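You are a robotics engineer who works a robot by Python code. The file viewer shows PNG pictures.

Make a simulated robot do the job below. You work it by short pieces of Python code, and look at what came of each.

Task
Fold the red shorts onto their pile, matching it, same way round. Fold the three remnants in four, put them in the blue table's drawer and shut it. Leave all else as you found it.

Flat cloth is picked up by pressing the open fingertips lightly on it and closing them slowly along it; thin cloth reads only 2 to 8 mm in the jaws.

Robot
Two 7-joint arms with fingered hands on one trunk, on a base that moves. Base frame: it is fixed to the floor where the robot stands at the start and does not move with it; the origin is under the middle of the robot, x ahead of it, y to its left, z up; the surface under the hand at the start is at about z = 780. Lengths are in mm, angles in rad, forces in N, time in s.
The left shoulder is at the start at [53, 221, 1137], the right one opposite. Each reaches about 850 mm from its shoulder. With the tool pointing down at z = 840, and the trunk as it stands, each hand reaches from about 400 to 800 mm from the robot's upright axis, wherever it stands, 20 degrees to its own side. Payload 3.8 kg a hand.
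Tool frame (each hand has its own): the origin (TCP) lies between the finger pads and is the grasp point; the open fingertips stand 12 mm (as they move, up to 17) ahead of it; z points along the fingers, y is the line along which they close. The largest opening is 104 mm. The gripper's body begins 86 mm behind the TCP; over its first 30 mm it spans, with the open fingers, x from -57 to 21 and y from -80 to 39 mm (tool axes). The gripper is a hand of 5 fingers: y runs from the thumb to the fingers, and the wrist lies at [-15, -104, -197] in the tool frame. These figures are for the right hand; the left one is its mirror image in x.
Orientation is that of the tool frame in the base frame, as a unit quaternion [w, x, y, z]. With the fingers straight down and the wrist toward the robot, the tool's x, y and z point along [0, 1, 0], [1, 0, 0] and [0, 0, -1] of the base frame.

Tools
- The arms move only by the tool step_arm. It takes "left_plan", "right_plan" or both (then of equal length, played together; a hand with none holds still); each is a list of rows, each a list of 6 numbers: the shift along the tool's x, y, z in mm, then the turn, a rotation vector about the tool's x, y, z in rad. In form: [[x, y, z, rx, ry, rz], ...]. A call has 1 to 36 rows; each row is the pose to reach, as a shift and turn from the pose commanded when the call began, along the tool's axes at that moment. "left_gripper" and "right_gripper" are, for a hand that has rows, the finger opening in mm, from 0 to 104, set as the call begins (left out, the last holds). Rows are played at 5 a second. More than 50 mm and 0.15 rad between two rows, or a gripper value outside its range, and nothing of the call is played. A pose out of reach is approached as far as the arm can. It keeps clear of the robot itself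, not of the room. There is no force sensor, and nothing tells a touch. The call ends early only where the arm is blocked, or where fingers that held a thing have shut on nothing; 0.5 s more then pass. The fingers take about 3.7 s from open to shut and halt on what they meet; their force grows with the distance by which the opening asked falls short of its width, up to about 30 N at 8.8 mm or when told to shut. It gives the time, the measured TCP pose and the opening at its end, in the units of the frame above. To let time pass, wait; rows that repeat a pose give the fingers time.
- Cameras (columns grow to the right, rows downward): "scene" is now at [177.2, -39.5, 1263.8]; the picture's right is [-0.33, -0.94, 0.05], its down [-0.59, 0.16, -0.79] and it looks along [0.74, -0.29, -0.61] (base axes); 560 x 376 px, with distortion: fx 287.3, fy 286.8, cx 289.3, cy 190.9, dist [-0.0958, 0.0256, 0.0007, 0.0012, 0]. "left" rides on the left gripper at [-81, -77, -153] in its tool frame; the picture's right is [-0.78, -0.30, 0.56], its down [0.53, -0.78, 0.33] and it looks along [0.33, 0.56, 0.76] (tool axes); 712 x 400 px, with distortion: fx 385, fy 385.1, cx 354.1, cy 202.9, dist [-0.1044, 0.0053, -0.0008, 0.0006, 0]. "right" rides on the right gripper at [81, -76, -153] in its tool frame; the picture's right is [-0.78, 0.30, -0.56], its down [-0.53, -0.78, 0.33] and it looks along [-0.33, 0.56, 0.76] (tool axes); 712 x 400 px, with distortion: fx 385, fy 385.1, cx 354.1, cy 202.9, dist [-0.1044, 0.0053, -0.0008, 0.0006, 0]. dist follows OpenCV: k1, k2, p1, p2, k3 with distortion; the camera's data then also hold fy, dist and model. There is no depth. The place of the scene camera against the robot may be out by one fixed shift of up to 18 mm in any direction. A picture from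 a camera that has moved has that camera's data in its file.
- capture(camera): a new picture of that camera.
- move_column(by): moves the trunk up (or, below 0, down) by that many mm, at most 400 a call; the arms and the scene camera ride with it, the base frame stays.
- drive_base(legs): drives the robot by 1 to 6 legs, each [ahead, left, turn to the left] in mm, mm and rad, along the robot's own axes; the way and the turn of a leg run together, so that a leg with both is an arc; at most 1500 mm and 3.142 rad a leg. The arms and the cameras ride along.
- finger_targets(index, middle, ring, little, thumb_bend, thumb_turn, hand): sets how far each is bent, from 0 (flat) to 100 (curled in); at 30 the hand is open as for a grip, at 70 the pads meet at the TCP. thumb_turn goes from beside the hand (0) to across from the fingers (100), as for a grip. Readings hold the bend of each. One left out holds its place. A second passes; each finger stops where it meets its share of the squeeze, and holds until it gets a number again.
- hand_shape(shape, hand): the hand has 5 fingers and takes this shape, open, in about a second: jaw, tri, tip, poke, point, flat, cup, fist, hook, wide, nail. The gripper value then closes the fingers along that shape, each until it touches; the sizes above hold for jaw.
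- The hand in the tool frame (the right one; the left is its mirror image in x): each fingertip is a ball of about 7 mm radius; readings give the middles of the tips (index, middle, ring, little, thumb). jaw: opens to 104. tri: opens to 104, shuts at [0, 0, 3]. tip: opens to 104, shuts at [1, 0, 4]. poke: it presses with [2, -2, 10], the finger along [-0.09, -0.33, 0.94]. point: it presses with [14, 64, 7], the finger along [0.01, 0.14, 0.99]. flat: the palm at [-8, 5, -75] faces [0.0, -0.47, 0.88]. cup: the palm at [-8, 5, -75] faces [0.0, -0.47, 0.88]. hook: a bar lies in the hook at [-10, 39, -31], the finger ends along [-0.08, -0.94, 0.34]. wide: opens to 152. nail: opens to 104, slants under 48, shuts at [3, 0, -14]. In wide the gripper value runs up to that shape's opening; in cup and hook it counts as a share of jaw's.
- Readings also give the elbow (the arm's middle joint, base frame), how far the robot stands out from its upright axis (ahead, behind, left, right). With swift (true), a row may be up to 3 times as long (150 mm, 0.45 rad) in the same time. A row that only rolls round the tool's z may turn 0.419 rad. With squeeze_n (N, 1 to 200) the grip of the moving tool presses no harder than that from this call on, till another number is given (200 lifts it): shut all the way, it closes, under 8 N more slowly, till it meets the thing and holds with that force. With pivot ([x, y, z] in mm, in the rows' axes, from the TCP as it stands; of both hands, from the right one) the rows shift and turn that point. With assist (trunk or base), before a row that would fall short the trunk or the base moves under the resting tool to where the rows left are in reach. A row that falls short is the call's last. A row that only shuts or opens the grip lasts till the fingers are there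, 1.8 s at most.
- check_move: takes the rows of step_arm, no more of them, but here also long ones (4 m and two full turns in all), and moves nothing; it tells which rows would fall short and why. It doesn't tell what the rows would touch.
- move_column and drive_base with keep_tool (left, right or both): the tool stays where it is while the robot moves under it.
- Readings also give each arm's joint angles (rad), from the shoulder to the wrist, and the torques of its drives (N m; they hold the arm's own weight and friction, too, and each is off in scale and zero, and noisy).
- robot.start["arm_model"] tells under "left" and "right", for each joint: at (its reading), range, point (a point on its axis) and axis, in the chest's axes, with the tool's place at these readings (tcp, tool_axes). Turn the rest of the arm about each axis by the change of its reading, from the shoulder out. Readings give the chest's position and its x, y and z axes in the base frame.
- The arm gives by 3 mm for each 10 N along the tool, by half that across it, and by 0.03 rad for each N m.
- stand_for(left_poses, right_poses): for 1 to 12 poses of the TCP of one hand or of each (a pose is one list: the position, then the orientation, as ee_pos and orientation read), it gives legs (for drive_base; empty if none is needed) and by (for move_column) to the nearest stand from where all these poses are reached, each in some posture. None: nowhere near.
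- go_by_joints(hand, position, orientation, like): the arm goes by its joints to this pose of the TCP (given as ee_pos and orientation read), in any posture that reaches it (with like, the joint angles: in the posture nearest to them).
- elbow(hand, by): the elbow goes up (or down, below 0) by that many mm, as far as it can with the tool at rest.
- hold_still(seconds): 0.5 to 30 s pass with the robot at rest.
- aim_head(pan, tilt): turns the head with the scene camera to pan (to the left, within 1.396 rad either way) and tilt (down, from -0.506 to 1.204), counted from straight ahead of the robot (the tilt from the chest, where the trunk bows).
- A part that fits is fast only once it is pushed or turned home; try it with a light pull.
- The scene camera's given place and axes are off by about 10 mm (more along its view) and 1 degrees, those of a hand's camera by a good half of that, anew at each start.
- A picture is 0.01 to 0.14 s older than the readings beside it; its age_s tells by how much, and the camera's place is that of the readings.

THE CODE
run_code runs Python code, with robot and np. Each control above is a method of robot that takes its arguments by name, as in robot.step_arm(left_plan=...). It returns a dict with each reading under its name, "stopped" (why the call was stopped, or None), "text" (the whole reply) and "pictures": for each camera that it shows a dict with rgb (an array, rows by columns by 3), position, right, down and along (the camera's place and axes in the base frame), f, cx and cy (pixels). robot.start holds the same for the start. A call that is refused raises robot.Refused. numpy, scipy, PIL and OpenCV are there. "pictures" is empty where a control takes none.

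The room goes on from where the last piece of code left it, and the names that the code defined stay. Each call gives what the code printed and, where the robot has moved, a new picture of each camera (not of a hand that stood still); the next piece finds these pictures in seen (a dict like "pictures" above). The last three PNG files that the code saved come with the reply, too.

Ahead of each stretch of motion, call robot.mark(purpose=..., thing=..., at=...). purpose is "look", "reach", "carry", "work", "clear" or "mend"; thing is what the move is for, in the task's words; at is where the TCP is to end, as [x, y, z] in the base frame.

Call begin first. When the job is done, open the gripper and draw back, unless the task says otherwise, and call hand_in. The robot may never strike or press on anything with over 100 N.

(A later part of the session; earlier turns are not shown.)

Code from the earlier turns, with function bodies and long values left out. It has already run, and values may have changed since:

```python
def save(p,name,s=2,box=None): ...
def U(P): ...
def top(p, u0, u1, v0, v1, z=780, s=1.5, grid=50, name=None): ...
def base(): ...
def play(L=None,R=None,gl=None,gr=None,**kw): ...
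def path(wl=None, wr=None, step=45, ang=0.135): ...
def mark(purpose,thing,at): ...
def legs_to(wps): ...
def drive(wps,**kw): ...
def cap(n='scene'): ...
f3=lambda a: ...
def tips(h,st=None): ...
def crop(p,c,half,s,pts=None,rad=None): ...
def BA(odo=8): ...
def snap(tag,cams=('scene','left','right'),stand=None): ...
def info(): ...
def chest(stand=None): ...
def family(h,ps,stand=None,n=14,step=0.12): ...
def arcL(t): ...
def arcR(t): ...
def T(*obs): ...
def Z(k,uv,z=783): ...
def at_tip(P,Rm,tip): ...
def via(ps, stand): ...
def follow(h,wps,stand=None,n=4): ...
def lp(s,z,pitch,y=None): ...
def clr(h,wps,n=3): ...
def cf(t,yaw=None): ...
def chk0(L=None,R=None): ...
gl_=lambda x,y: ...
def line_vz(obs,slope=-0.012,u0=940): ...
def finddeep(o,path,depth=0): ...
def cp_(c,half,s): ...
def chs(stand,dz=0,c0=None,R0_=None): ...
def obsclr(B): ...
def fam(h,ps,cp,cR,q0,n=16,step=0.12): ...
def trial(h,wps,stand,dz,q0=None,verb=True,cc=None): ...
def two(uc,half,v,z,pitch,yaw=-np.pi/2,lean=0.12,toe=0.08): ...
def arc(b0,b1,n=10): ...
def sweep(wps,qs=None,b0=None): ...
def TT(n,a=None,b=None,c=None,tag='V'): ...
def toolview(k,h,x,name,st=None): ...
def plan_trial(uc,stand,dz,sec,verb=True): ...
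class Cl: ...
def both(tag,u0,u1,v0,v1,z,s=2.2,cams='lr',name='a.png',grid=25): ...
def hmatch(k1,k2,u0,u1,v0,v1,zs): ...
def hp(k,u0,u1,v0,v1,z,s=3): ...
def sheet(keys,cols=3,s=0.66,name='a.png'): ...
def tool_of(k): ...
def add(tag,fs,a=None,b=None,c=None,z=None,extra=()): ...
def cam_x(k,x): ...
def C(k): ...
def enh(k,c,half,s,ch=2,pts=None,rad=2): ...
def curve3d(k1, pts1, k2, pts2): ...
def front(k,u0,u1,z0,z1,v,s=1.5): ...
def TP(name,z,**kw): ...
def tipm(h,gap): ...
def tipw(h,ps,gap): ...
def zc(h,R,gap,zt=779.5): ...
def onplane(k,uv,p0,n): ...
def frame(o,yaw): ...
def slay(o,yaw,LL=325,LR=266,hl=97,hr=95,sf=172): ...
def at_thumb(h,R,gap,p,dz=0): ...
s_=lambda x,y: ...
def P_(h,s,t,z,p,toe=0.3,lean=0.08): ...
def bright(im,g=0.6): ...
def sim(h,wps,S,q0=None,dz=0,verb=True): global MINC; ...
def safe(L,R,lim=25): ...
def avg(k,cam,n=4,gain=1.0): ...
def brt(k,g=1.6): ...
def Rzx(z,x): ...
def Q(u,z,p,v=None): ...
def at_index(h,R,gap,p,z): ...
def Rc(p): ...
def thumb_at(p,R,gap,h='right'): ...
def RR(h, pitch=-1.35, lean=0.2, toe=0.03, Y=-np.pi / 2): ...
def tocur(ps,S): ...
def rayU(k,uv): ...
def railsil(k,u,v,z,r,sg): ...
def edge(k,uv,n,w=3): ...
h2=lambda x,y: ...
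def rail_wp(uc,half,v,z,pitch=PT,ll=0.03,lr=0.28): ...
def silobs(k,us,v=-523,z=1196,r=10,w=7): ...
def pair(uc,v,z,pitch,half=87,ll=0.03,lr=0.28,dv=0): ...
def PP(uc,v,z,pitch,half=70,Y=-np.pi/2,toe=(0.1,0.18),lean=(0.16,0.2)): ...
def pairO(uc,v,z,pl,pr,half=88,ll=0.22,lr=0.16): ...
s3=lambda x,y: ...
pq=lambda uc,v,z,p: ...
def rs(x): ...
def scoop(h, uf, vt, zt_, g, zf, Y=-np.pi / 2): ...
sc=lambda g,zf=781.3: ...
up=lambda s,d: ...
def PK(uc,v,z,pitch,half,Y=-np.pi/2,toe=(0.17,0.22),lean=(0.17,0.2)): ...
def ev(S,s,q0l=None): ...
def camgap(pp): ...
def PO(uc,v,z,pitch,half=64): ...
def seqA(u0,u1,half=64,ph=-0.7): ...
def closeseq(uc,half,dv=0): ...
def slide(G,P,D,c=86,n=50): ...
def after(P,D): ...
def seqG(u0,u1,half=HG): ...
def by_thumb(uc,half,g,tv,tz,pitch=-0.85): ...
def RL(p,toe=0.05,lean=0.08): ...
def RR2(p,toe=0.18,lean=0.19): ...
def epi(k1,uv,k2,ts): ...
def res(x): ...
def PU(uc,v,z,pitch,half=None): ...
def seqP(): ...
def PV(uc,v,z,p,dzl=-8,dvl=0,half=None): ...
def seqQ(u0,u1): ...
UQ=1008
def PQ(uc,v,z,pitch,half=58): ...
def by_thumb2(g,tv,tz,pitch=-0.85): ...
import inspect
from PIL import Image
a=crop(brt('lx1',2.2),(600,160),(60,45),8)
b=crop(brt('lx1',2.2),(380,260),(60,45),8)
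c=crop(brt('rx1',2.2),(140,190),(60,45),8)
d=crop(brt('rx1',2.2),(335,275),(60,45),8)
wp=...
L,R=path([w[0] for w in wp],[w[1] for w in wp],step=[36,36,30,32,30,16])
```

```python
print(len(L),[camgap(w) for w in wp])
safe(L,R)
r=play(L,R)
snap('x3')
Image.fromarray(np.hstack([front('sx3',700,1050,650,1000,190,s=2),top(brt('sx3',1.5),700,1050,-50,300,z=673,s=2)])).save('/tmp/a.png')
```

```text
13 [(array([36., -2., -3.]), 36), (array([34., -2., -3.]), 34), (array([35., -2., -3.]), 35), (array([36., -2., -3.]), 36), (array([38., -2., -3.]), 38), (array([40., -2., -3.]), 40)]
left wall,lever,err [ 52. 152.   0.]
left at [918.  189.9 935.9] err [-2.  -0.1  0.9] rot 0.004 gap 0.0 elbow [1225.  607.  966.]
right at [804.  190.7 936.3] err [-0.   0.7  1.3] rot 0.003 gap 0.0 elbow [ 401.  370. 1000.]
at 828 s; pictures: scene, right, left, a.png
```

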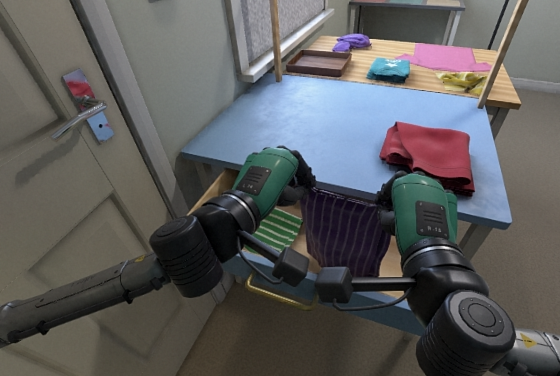

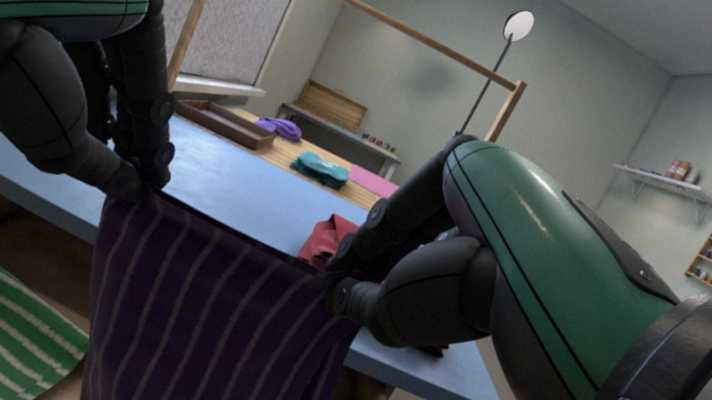

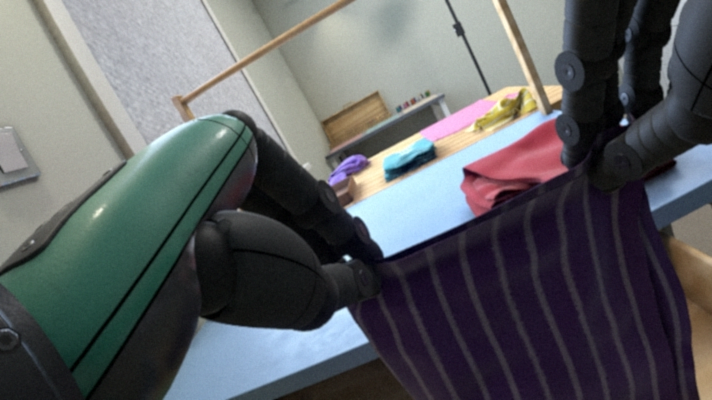

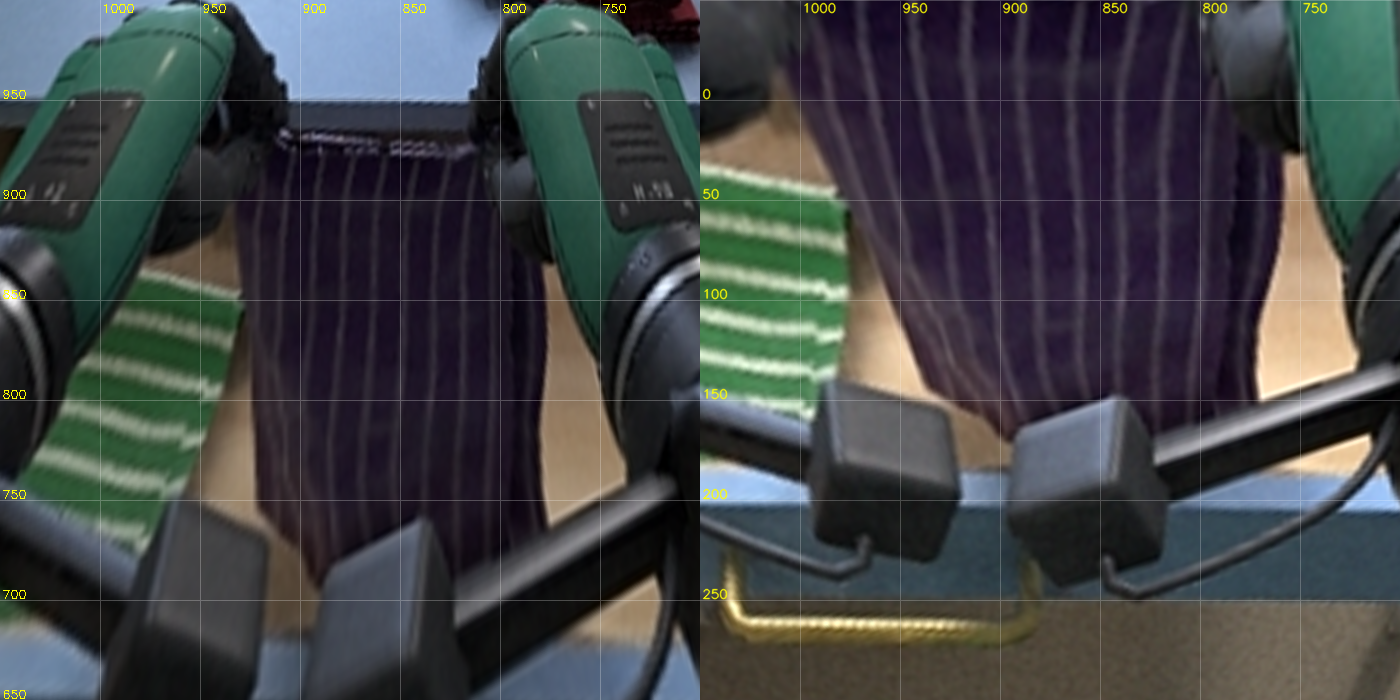

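```python
Image.fromarray(crop(brt('sx3',1.8),(340,235),(80,60),8)).save('/tmp/a.png')
for zz in (690,700,710,720): print(zz,Z('sx3',(307,252),zz),Z('sx3',(321,266),zz),Z('sx3',(378,276),zz))
wp=[PQ(862,194,920,-0.74),PQ(862,150,908,-0.7),PQ(862,100,882,-0.55),PQ(862,26,808,-0.33)]
L,R=path([w[0] for w in wp],[w[1] for w in wp],step=[16,23,20,22])
print(len(L),[camgap(w)[1] for w in wp])
safe(L,R)
wp2=wp+[PQ(862,18,810,-0.33),PQ(862,78,758,-0.4),PQ(862,118,716,-0.33),PQ(862,140,695,-0.16)]
L2,R2=path([w[0] for w in wp2],[w[1] for w in wp2],step=30);safe(L2,R2)
```

```text
690 [[932.9 149.5 690. ]] [[893.  174.2 690. ]] [[772.7 159.7 690. ]]
700 [[930.8 155.9 700. ]] [[891.6 180.1 700. ]] [[773.5 165.9 700. ]]
710 [[928.7 162.2 710. ]] [[890.3 186.  710. ]] [[774.4 172.1 710. ]]
720 [[926.6 168.6 720. ]] [[888.9 192.  720. ]] [[775.2 178.3 720. ]]
11 [41, 42, 46, 48]
left wall,lever,err [ 82. 181.   0.]
left wall,lever,err [ 82. 179.   0.]
at 828 s; pictures: scene, a.png
```

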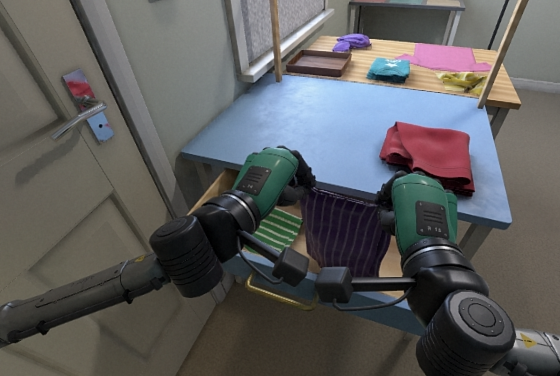

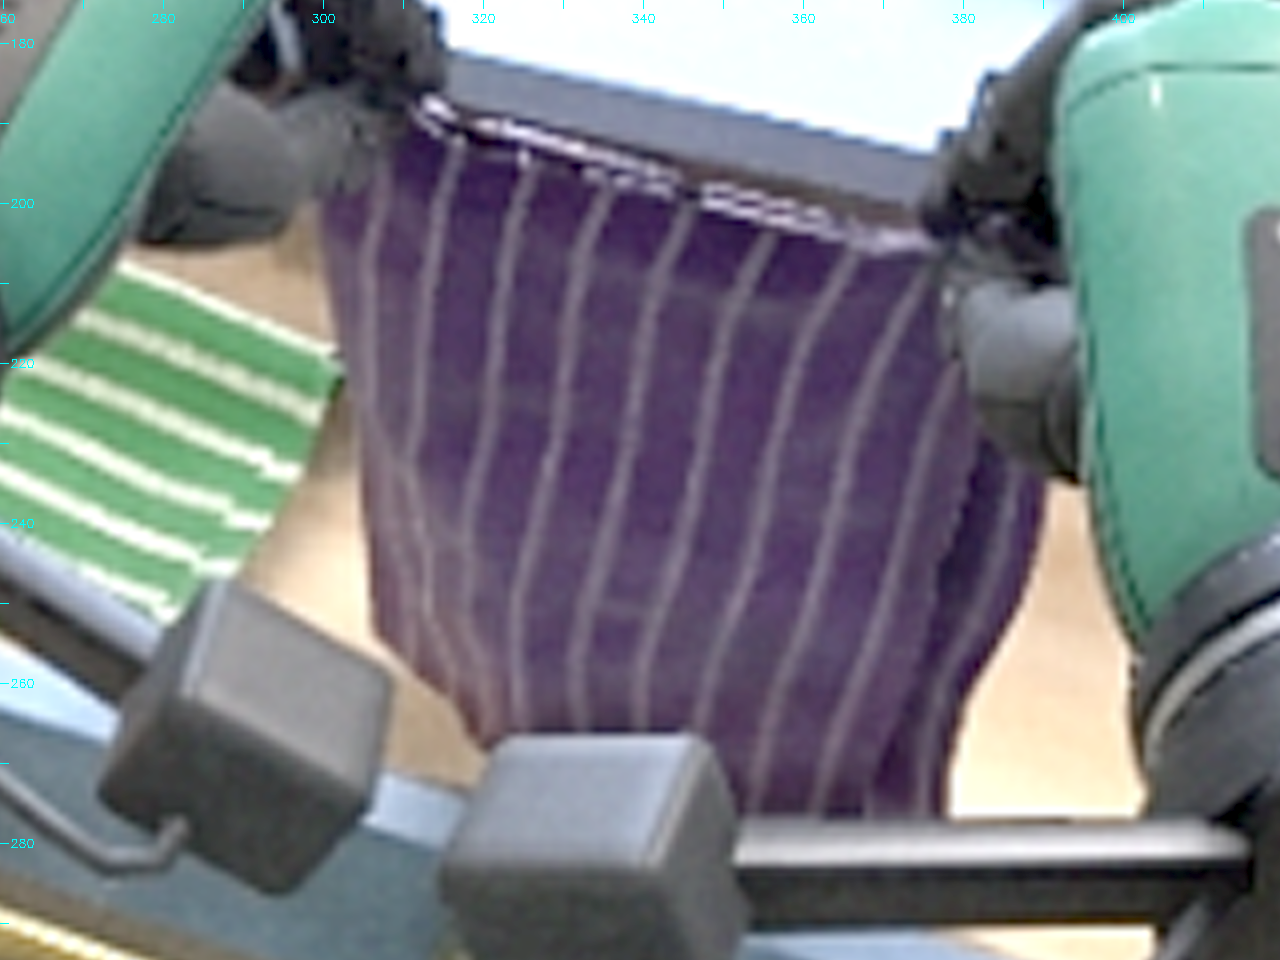

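```python
mark('work','purple remnant',[862,26,808])
wp=[PQ(862,192,920,-0.74),PQ(862,150,908,-0.7),PQ(862,100,882,-0.55),PQ(862,62,848,-0.45)]
L,R=path([w[0] for w in wp],[w[1] for w in wp],step=[16,23,20,20])
safe(L,R)
r=play(L,R)
snap('x4')
Image.fromarray(crop(brt('sx4',1.8),(340,225),(80,60),8)).save('/tmp/a.png')
Image.fromarray(top(brt('sx4',1.5),700,1050,-50,300,z=673,s=3)).save('/tmp/b.png')
```

```text
left wall,lever,err [ 82. 193.   0.]
left at [918.6  61.4 848.8] err [-1.4 -0.6  0.8] rot 0.004 gap 0.0 elbow [1178.  497.  964.]
right at [804.4  62.2 849.1] err [0.4 0.2 1.1] rot 0.005 gap 0.0 elbow [ 421.  347. 1019.]
at 831 s; pictures: scene, right, left, a.png, b.png
```

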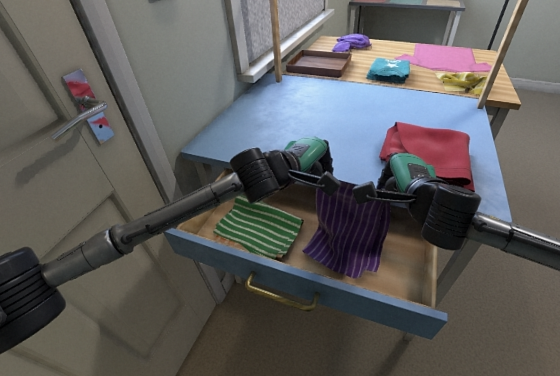

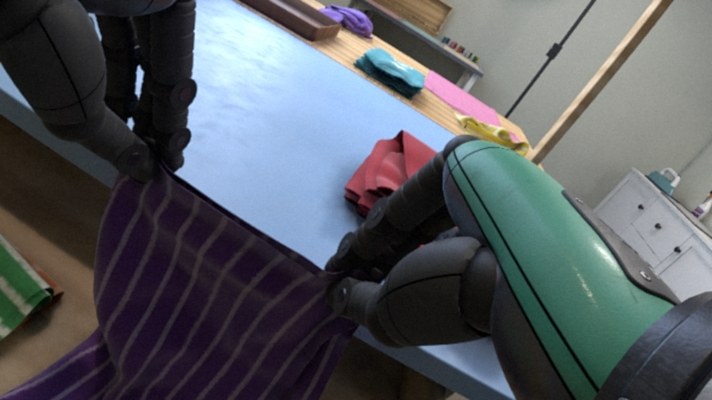

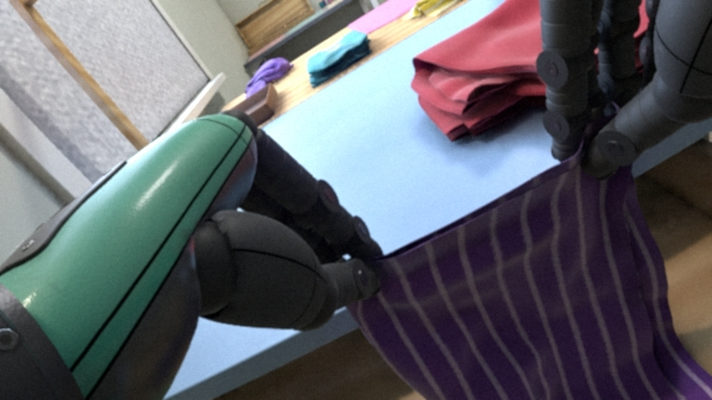

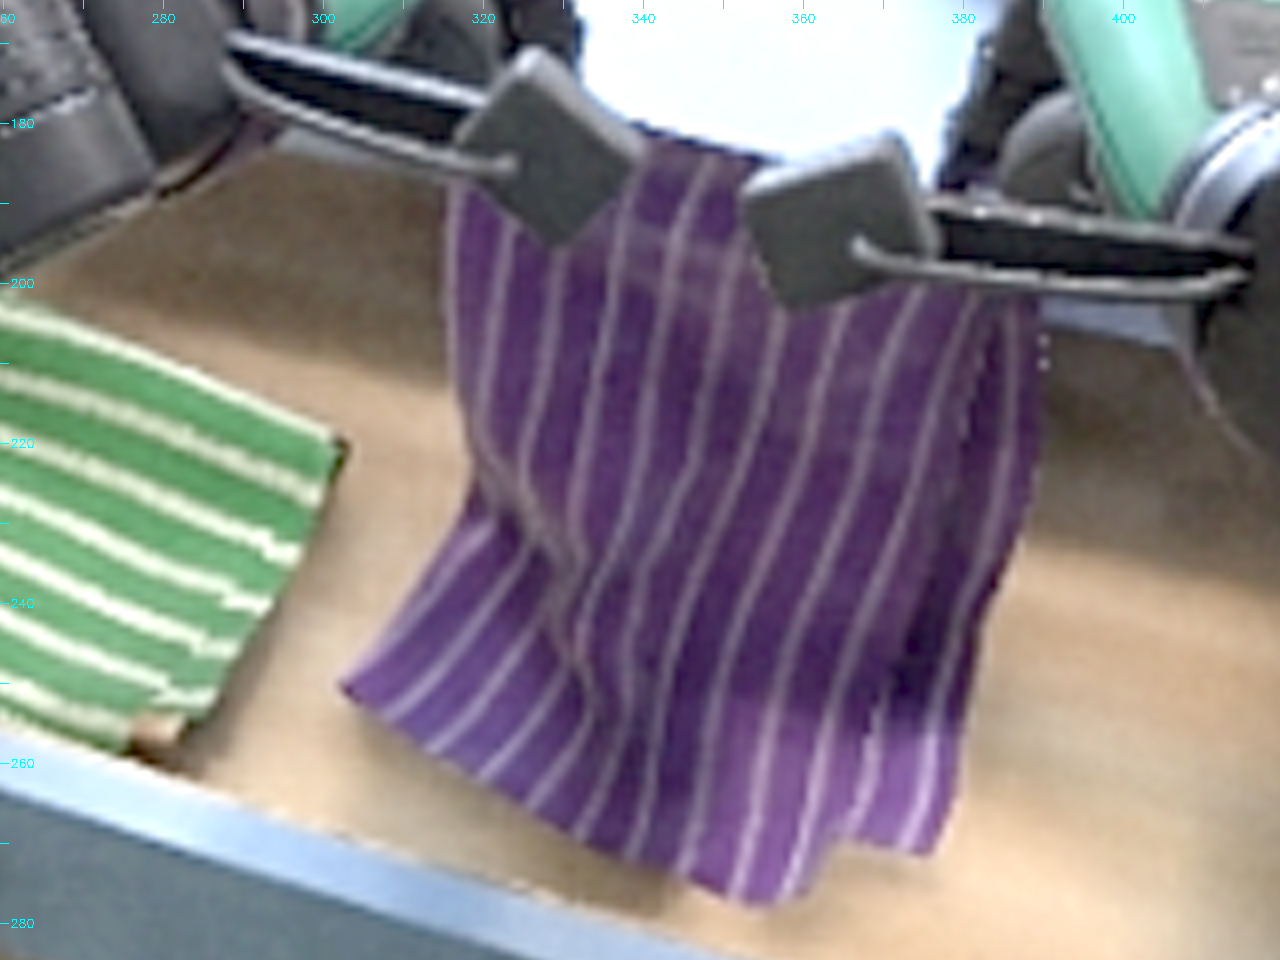

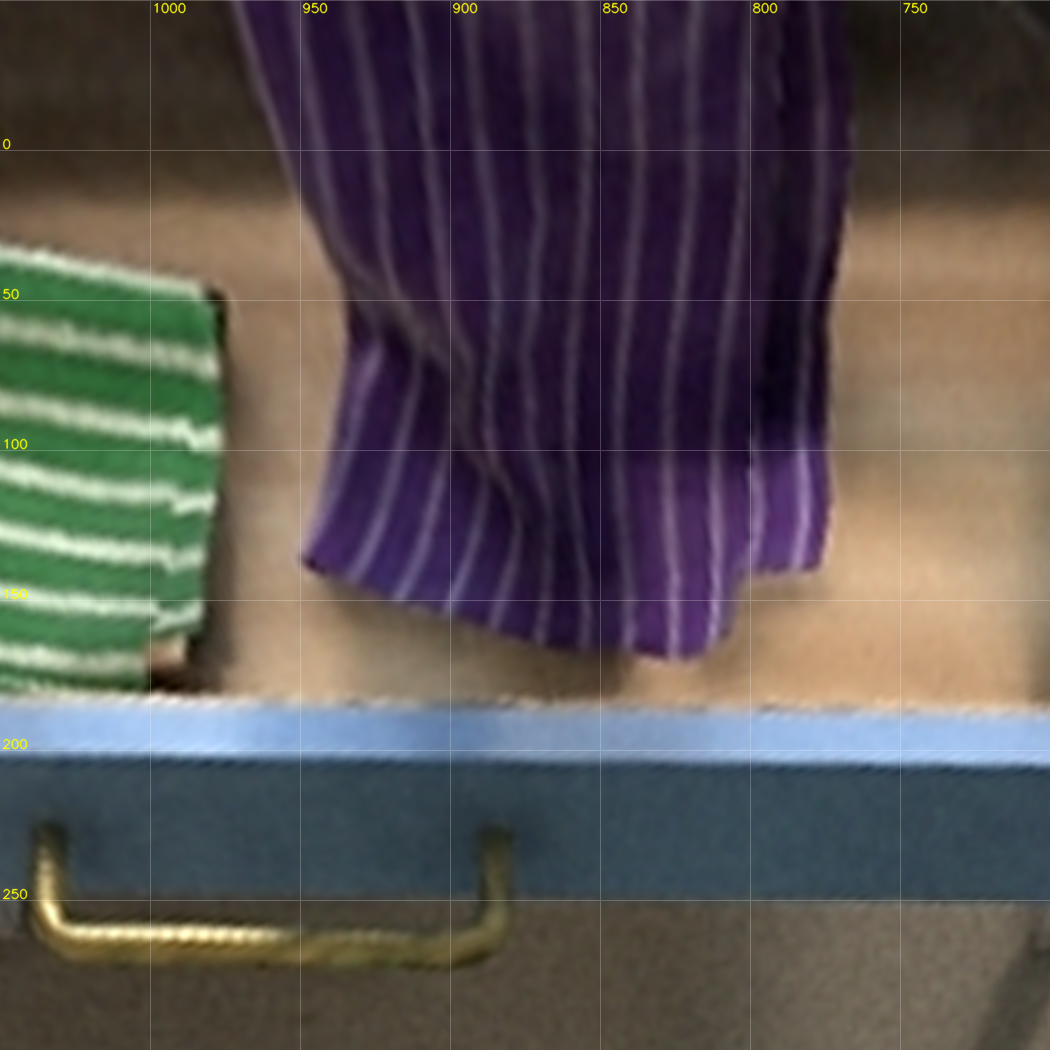

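```python
wp=[PQ(862,34,843,-0.4),PQ(862,20,826,-0.35)]
L,R=path([w[0] for w in wp],[w[1] for w in wp],step=[15,12])
safe(L,R)
r=play(L,R)
snap('x5')
Image.fromarray(crop(brt('sx5',1.8),(340,225),(80,60),8)).save('/tmp/a.png')
Image.fromarray(top(brt('sx5',1.5),700,1050,-50,300,z=673,s=3)).save('/tmp/b.png')
```

```text
left wall,lever,err [133. 178.   0.]
left at [918.8  19.4 826.8] err [-1.2 -0.6  0.8] rot 0.006 gap 0.0 elbow [1157.  458.  978.]
right at [804.6  20.2 827.8] err [0.6 0.2 1.8] rot 0.005 gap 0.0 elbow [ 443.  334. 1024.]
at 832 s; pictures: scene, right, left, a.png, b.png
```

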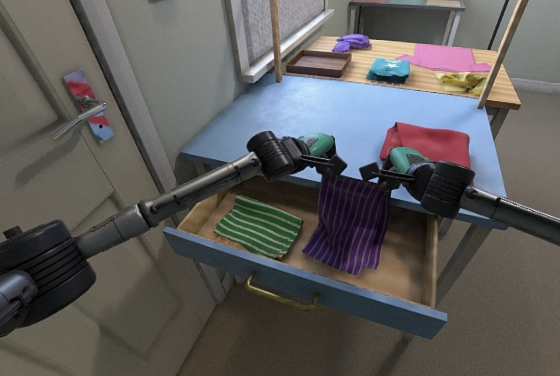

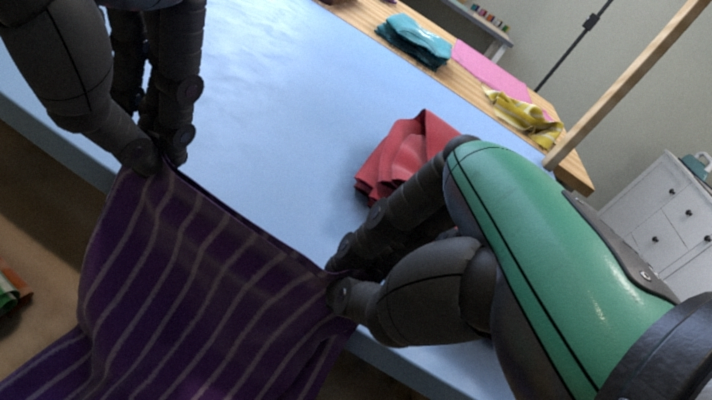

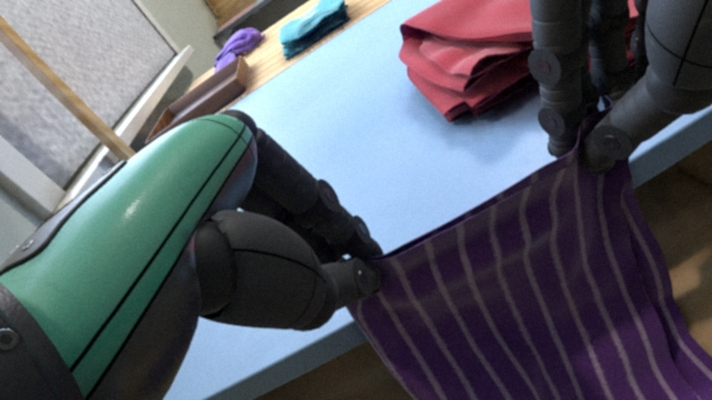

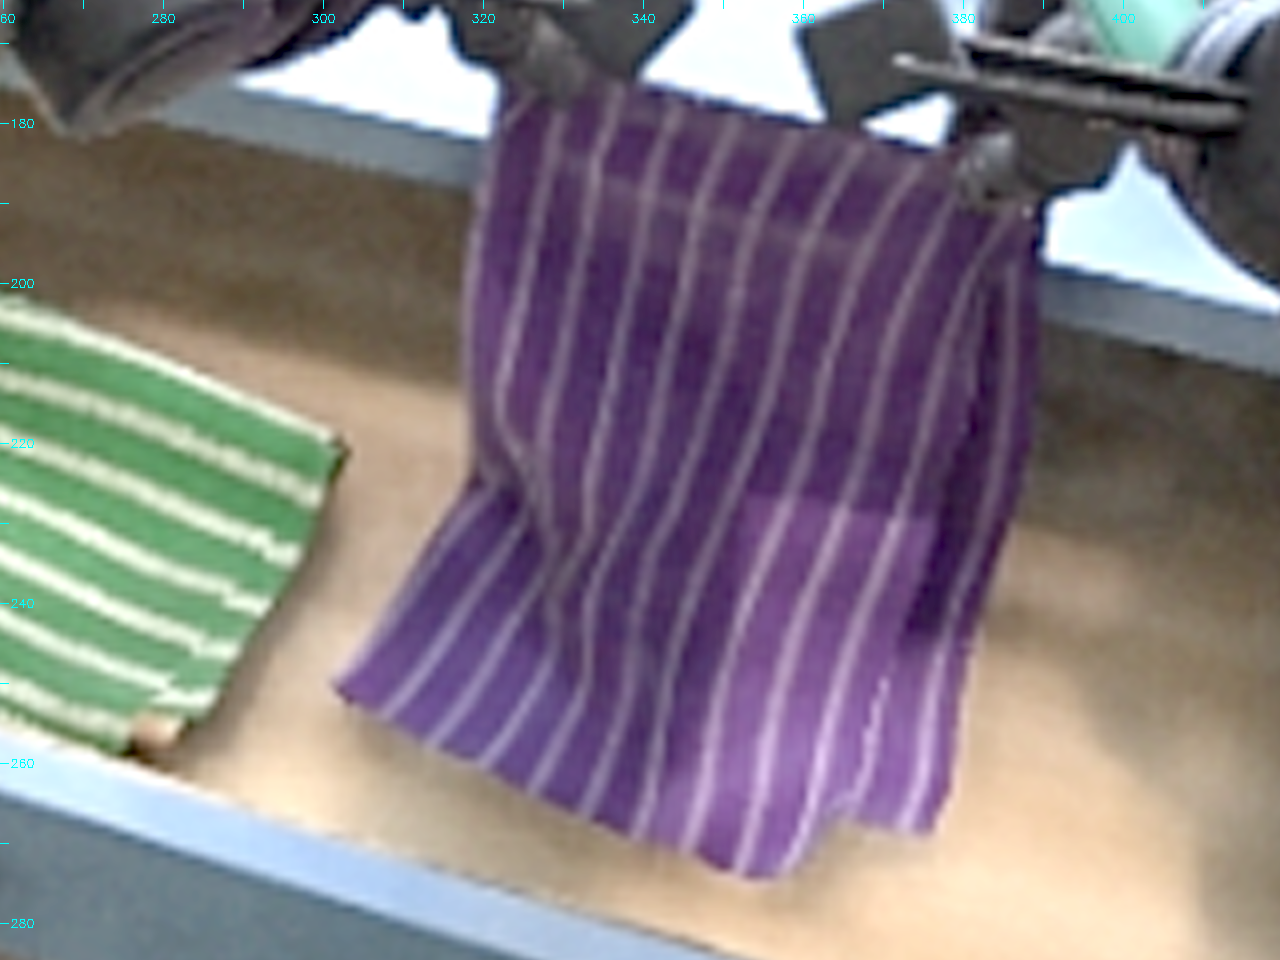

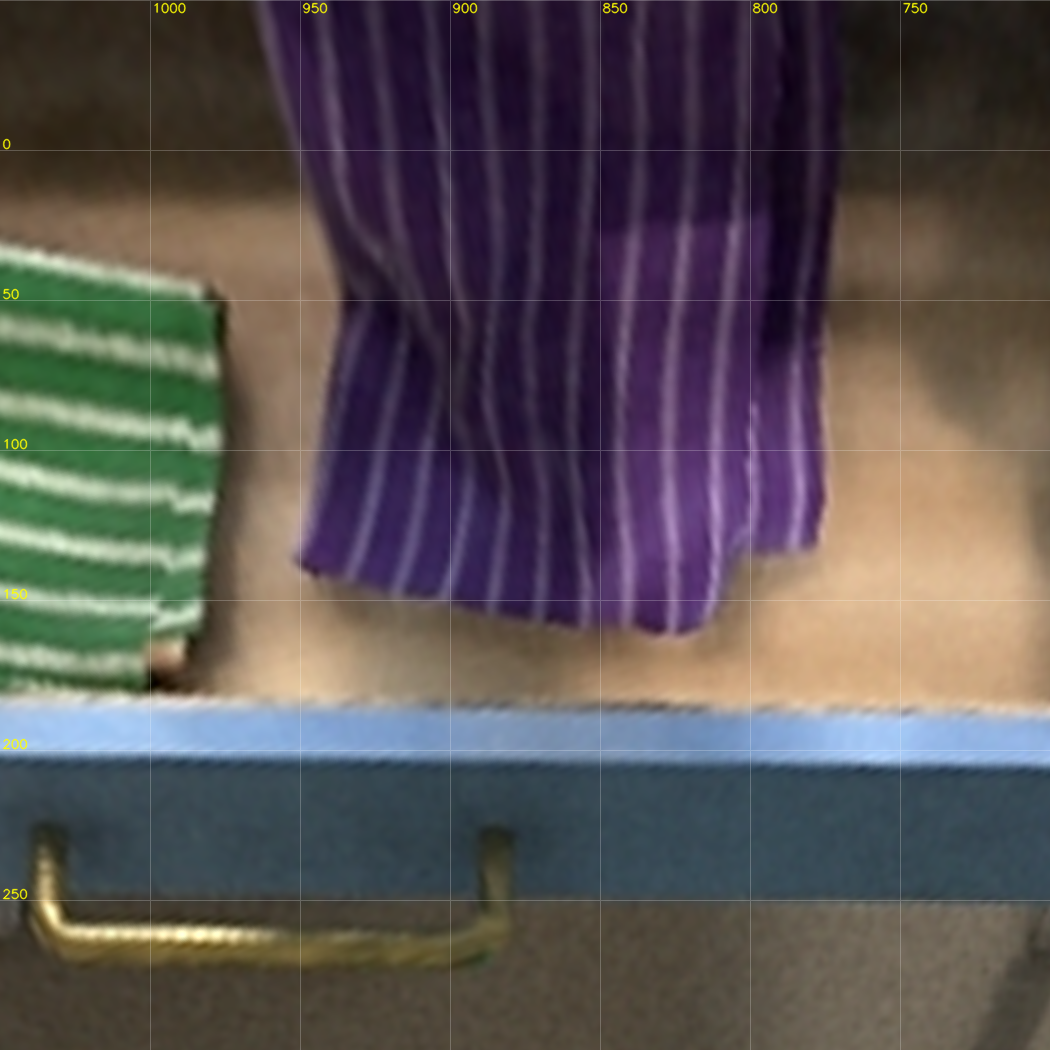

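```python
mark('work','purple remnant',[863,127,695])
wp=[PQ(862,18,806,-0.33),PQ(862,40,786,-0.37),PQ(862,66,761,-0.4),PQ(863,102,719,-0.33),PQ(863,114,704,-0.28)]
L,R=path([w[0] for w in wp],[w[1] for w in wp],step=[20,18,20,20,12])
safe(L,R)
r=play(L,R)
snap('x6')
Image.fromarray(crop(brt('sx6',1.8),(340,235),(80,60),8)).save('/tmp/a.png')
save(brt('lx6',2.0),'/tmp/b.png');save(brt('rx6',2.0),'/tmp/c.png')
```

```text
left wall,lever,err [139. 178.   0.]
left at [919.8 114.  705.2] err [-1.2 -0.   1.2] rot 0.001 gap 0.0 elbow [1166.  526.  932.]
right at [805.6 115.5 705.7] err [0.6 1.5 1.7] rot 0.004 gap 0.0 elbow [437. 369. 970.]
at 835 s; pictures: scene, right, left, a.png, b.png, c.png
```

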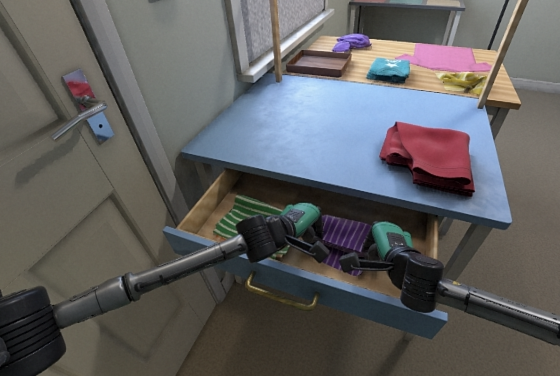

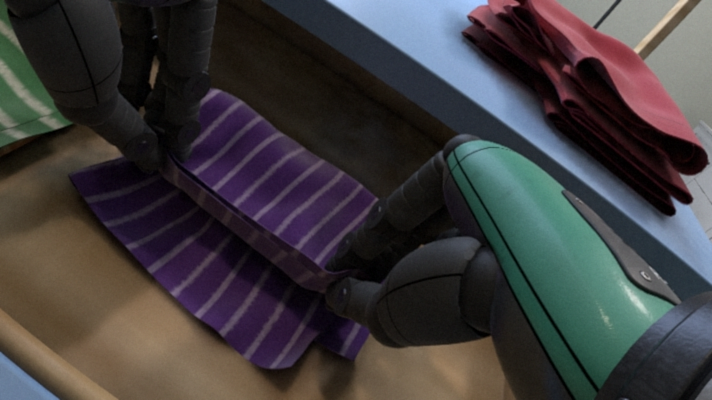

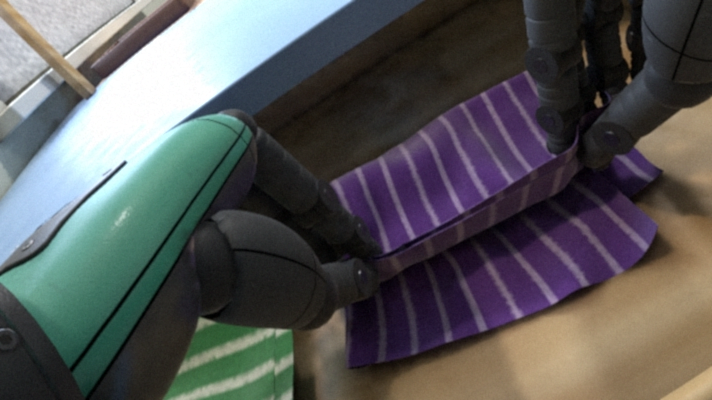

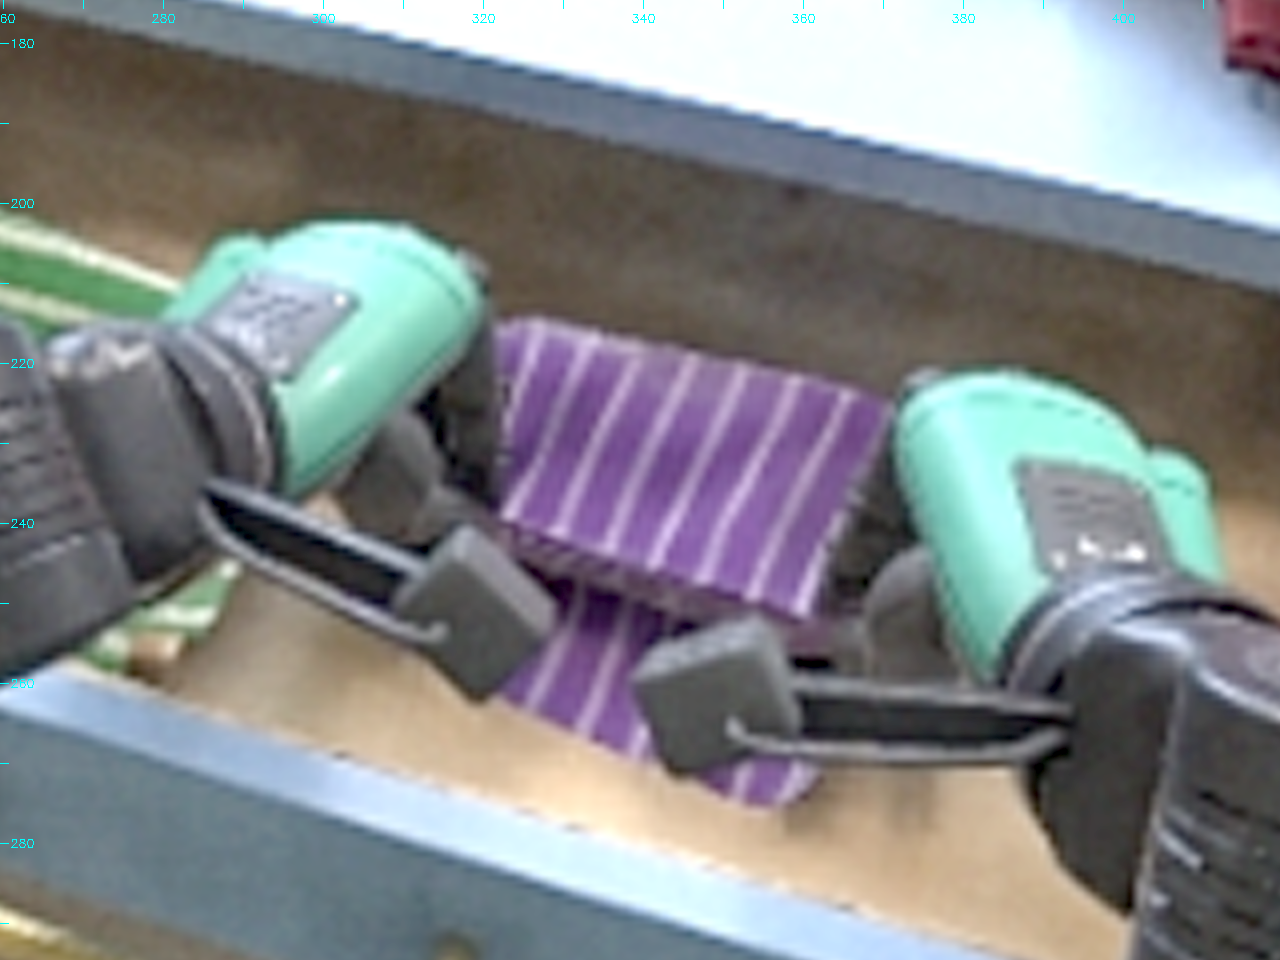

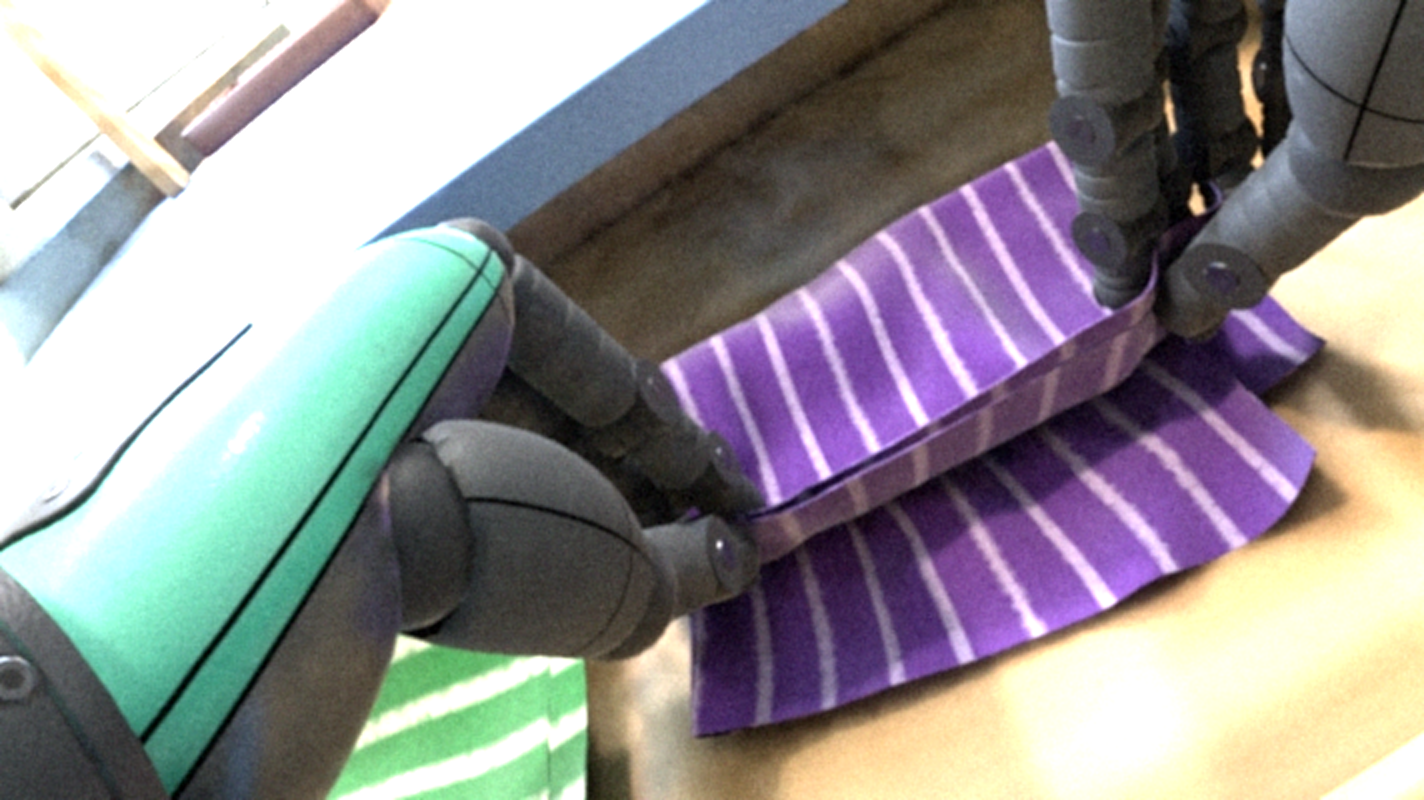

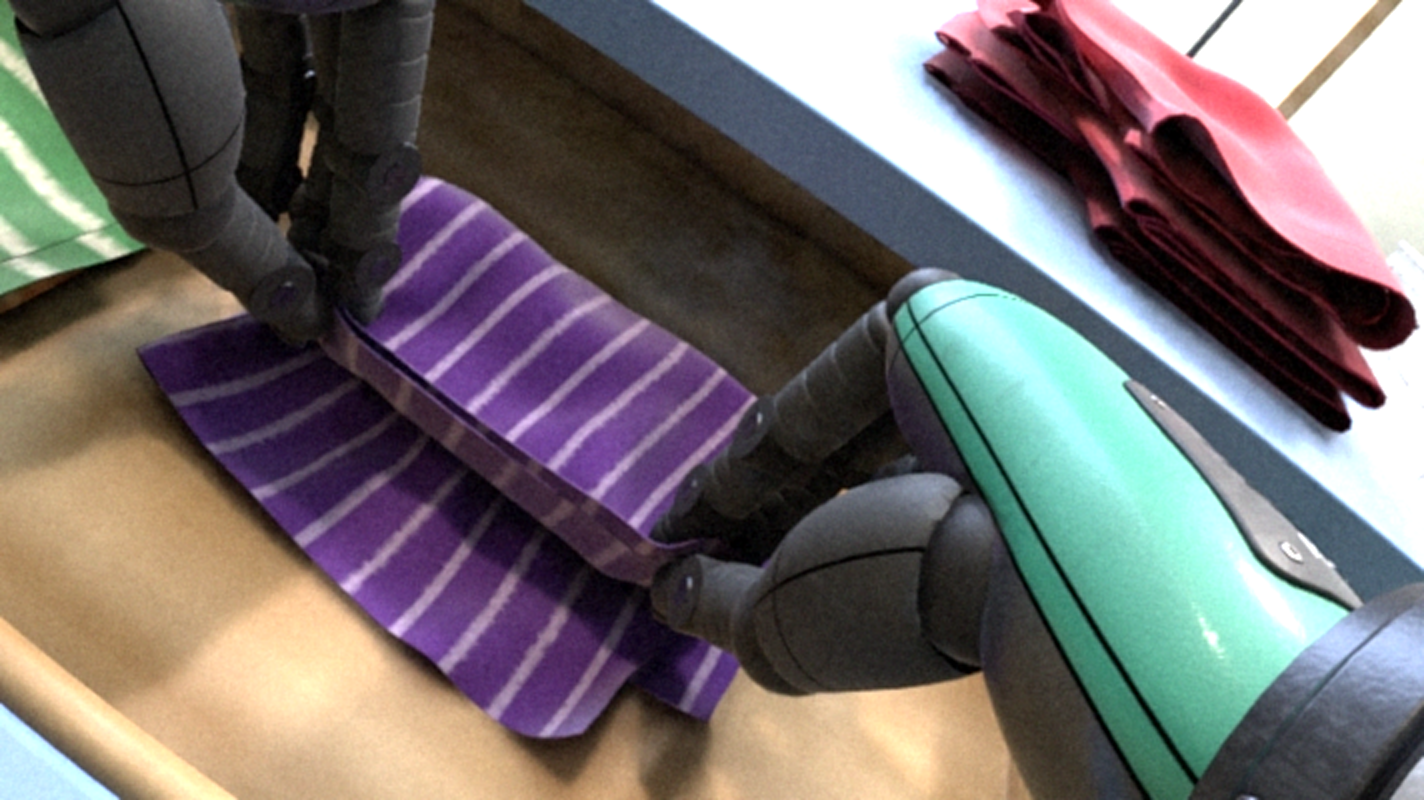

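```python
print('left low',T(('lx6',(348,368)),('rx6',(69,175))))
print('inner right',T(('lx6',(657,226)),('rx6',(291,367))))
print('outer right',T(('lx6',(662,172)),('rx6',(354,360))))
for a,b in (((381,362),(87,200)),((414,353),(105,225)),((448,341),(128,248)),((484,331),(150,272)),((519,317),(173,294)),((554,302),(197,316)),((585,286),(222,336)),((619,273),(246,358)),((646,250),(273,368))): print('hem',T(('lx6',a),('rx6',b)))
for a,b in (((387,251),(194,174)),((411,238),(216,189)),((437,224),(235,205)),((462,212),(255,219)),((486,196),(277,234)),((510,182),(297,247)),((531,171),(317,262))): print('top',T(('lx6',a),('rx6',b)))
for a,b in (((358,168),(240,102)),((381,158),(262,118)),((402,145),(281,134)),((421,131),(303,149)),((441,117),(323,161)),((462,105),(341,173)),((483,94),(361,186))): print('fold',T(('lx6',a),('rx6',b)))
for h in('left','right'): print(h,np.round(U(tips(h))).tolist())
```

```text
left low (array([948.2, 143.1, 681.6]), [1.6, 1.6])
inner right (array([809.2, 165.8, 692.5]), [1.5, 1.5])
outer right (array([781.3, 140.5, 681.4]), [1.9, 1.9])
hem (array([933.1, 146.7, 678.4]), [1.8, 1.8])
hem (array([917.5, 150.6, 677.2]), [1.3, 1.3])
hem (array([901.6, 153. , 676. ]), [1.4, 1.4])
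hem (array([885.8, 156.7, 675.6]), [1.7, 1.7])
hem (array([870.3, 160.1, 677.5]), [1.6, 1.6])
hem (array([855.3, 162.9, 678.6]), [1.6, 1.6])
hem (array([841.1, 163.4, 677.1]), [1.4, 1.4])
hem (array([826.7, 165.6, 675.6]), [1.7, 1.7])
hem (array([814.6, 166.3, 682.4]), [2.0, 2.0])
top (array([907.8,  94.7, 681.5]), [0.3, 0.3])
top (array([893.1,  93.2, 679.2]), [0.6, 0.6])
top (array([877.4,  98.7, 683.5]), [0.4, 0.4])
top (array([863.4, 101. , 684.7]), [1.1, 1.1])
top (array([848.7, 100.9, 684.8]), [0.7, 0.7])
top (array([835.5, 103.3, 687.3]), [1.0, 1.0])
top (array([821.6,  99.2, 681.2]), [1.1, 1.1])
fold (array([894.5,  97. , 741.4]), [1.8, 1.8])
fold (array([883.7,  92. , 736.3]), [2.4, 2.4])
fold (array([872.4,  89.8, 733.7]), [1.8, 1.8])
fold (array([860.6,  82.4, 728.7]), [1.3, 1.3])
fold (array([848.8,  80.8, 728.2]), [1.4, 1.4])
fold (array([837.5,  81.8, 728.6]), [1.7, 1.7])
fold (array([825.1,  78.8, 725.9]), [2.3, 2.3])
left [[912.0, 108.0, 702.0], [931.0, 109.0, 701.0], [947.0, 111.0, 700.0], [964.0, 109.0, 710.0], [920.0, 118.0, 701.0]]
right [[812.0, 113.0, 704.0], [796.0, 111.0, 699.0], [779.0, 110.0, 700.0], [762.0, 108.0, 709.0], [804.0, 122.0, 700.0]]
at 835 s; pictures: none, as the robot has not moved
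```

```python
def PQ2(uc,vl,vr,z,pitch):
    l=PQ(uc,vl,z,pitch)[0];r_=PQ(uc,vr,z,pitch)[1];return l,r_
wp=[PQ2(866,122,126,699,-0.22),PQ2(868,129,135,693.5,-0.16)]
L,R=path([w[0] for w in wp],[w[1] for w in wp],step=[12,8])
safe(L,R);print(camgap(wp[-1]))
mark('work','purple remnant',[868,132,694])
r=play(L,R)
snap('x7')
save(brt('lx7',2.0),'/tmp/b.png');save(brt('rx7',2.0),'/tmp/c.png')
info()
```

```text
left wall,lever,err [132. 216.   0.]
(array([46., -7., -2.]), 47)
left at [924.2 128.7 694.3] err [-1.8 -0.3  0.8] rot 0.006 gap 0.0 elbow [1175.  516.  946.]
right at [810.4 135.8 695.2] err [0.4 0.8 1.7] rot 0.004 gap 0.0 elbow [441. 365. 973.]
left tq [12.92, 2.69, 8.43, 3.45, -0.9, 0.2, -0.1] bend [69.0, 71.0, 72.0, 72.0, 70.0, 100.0] tipz [683.6 683.  681.9 692.5 683.5]
right tq [12.31, 2.2, 6.17, 2.79, -0.63, -0.36, -0.12] bend [70.0, 71.0, 72.0, 72.0, 70.0, 100.0] tipz [686.6 681.7 682.8 691.3 683.8]
at 836 s; pictures: scene, right, left, b.png, c.png
```

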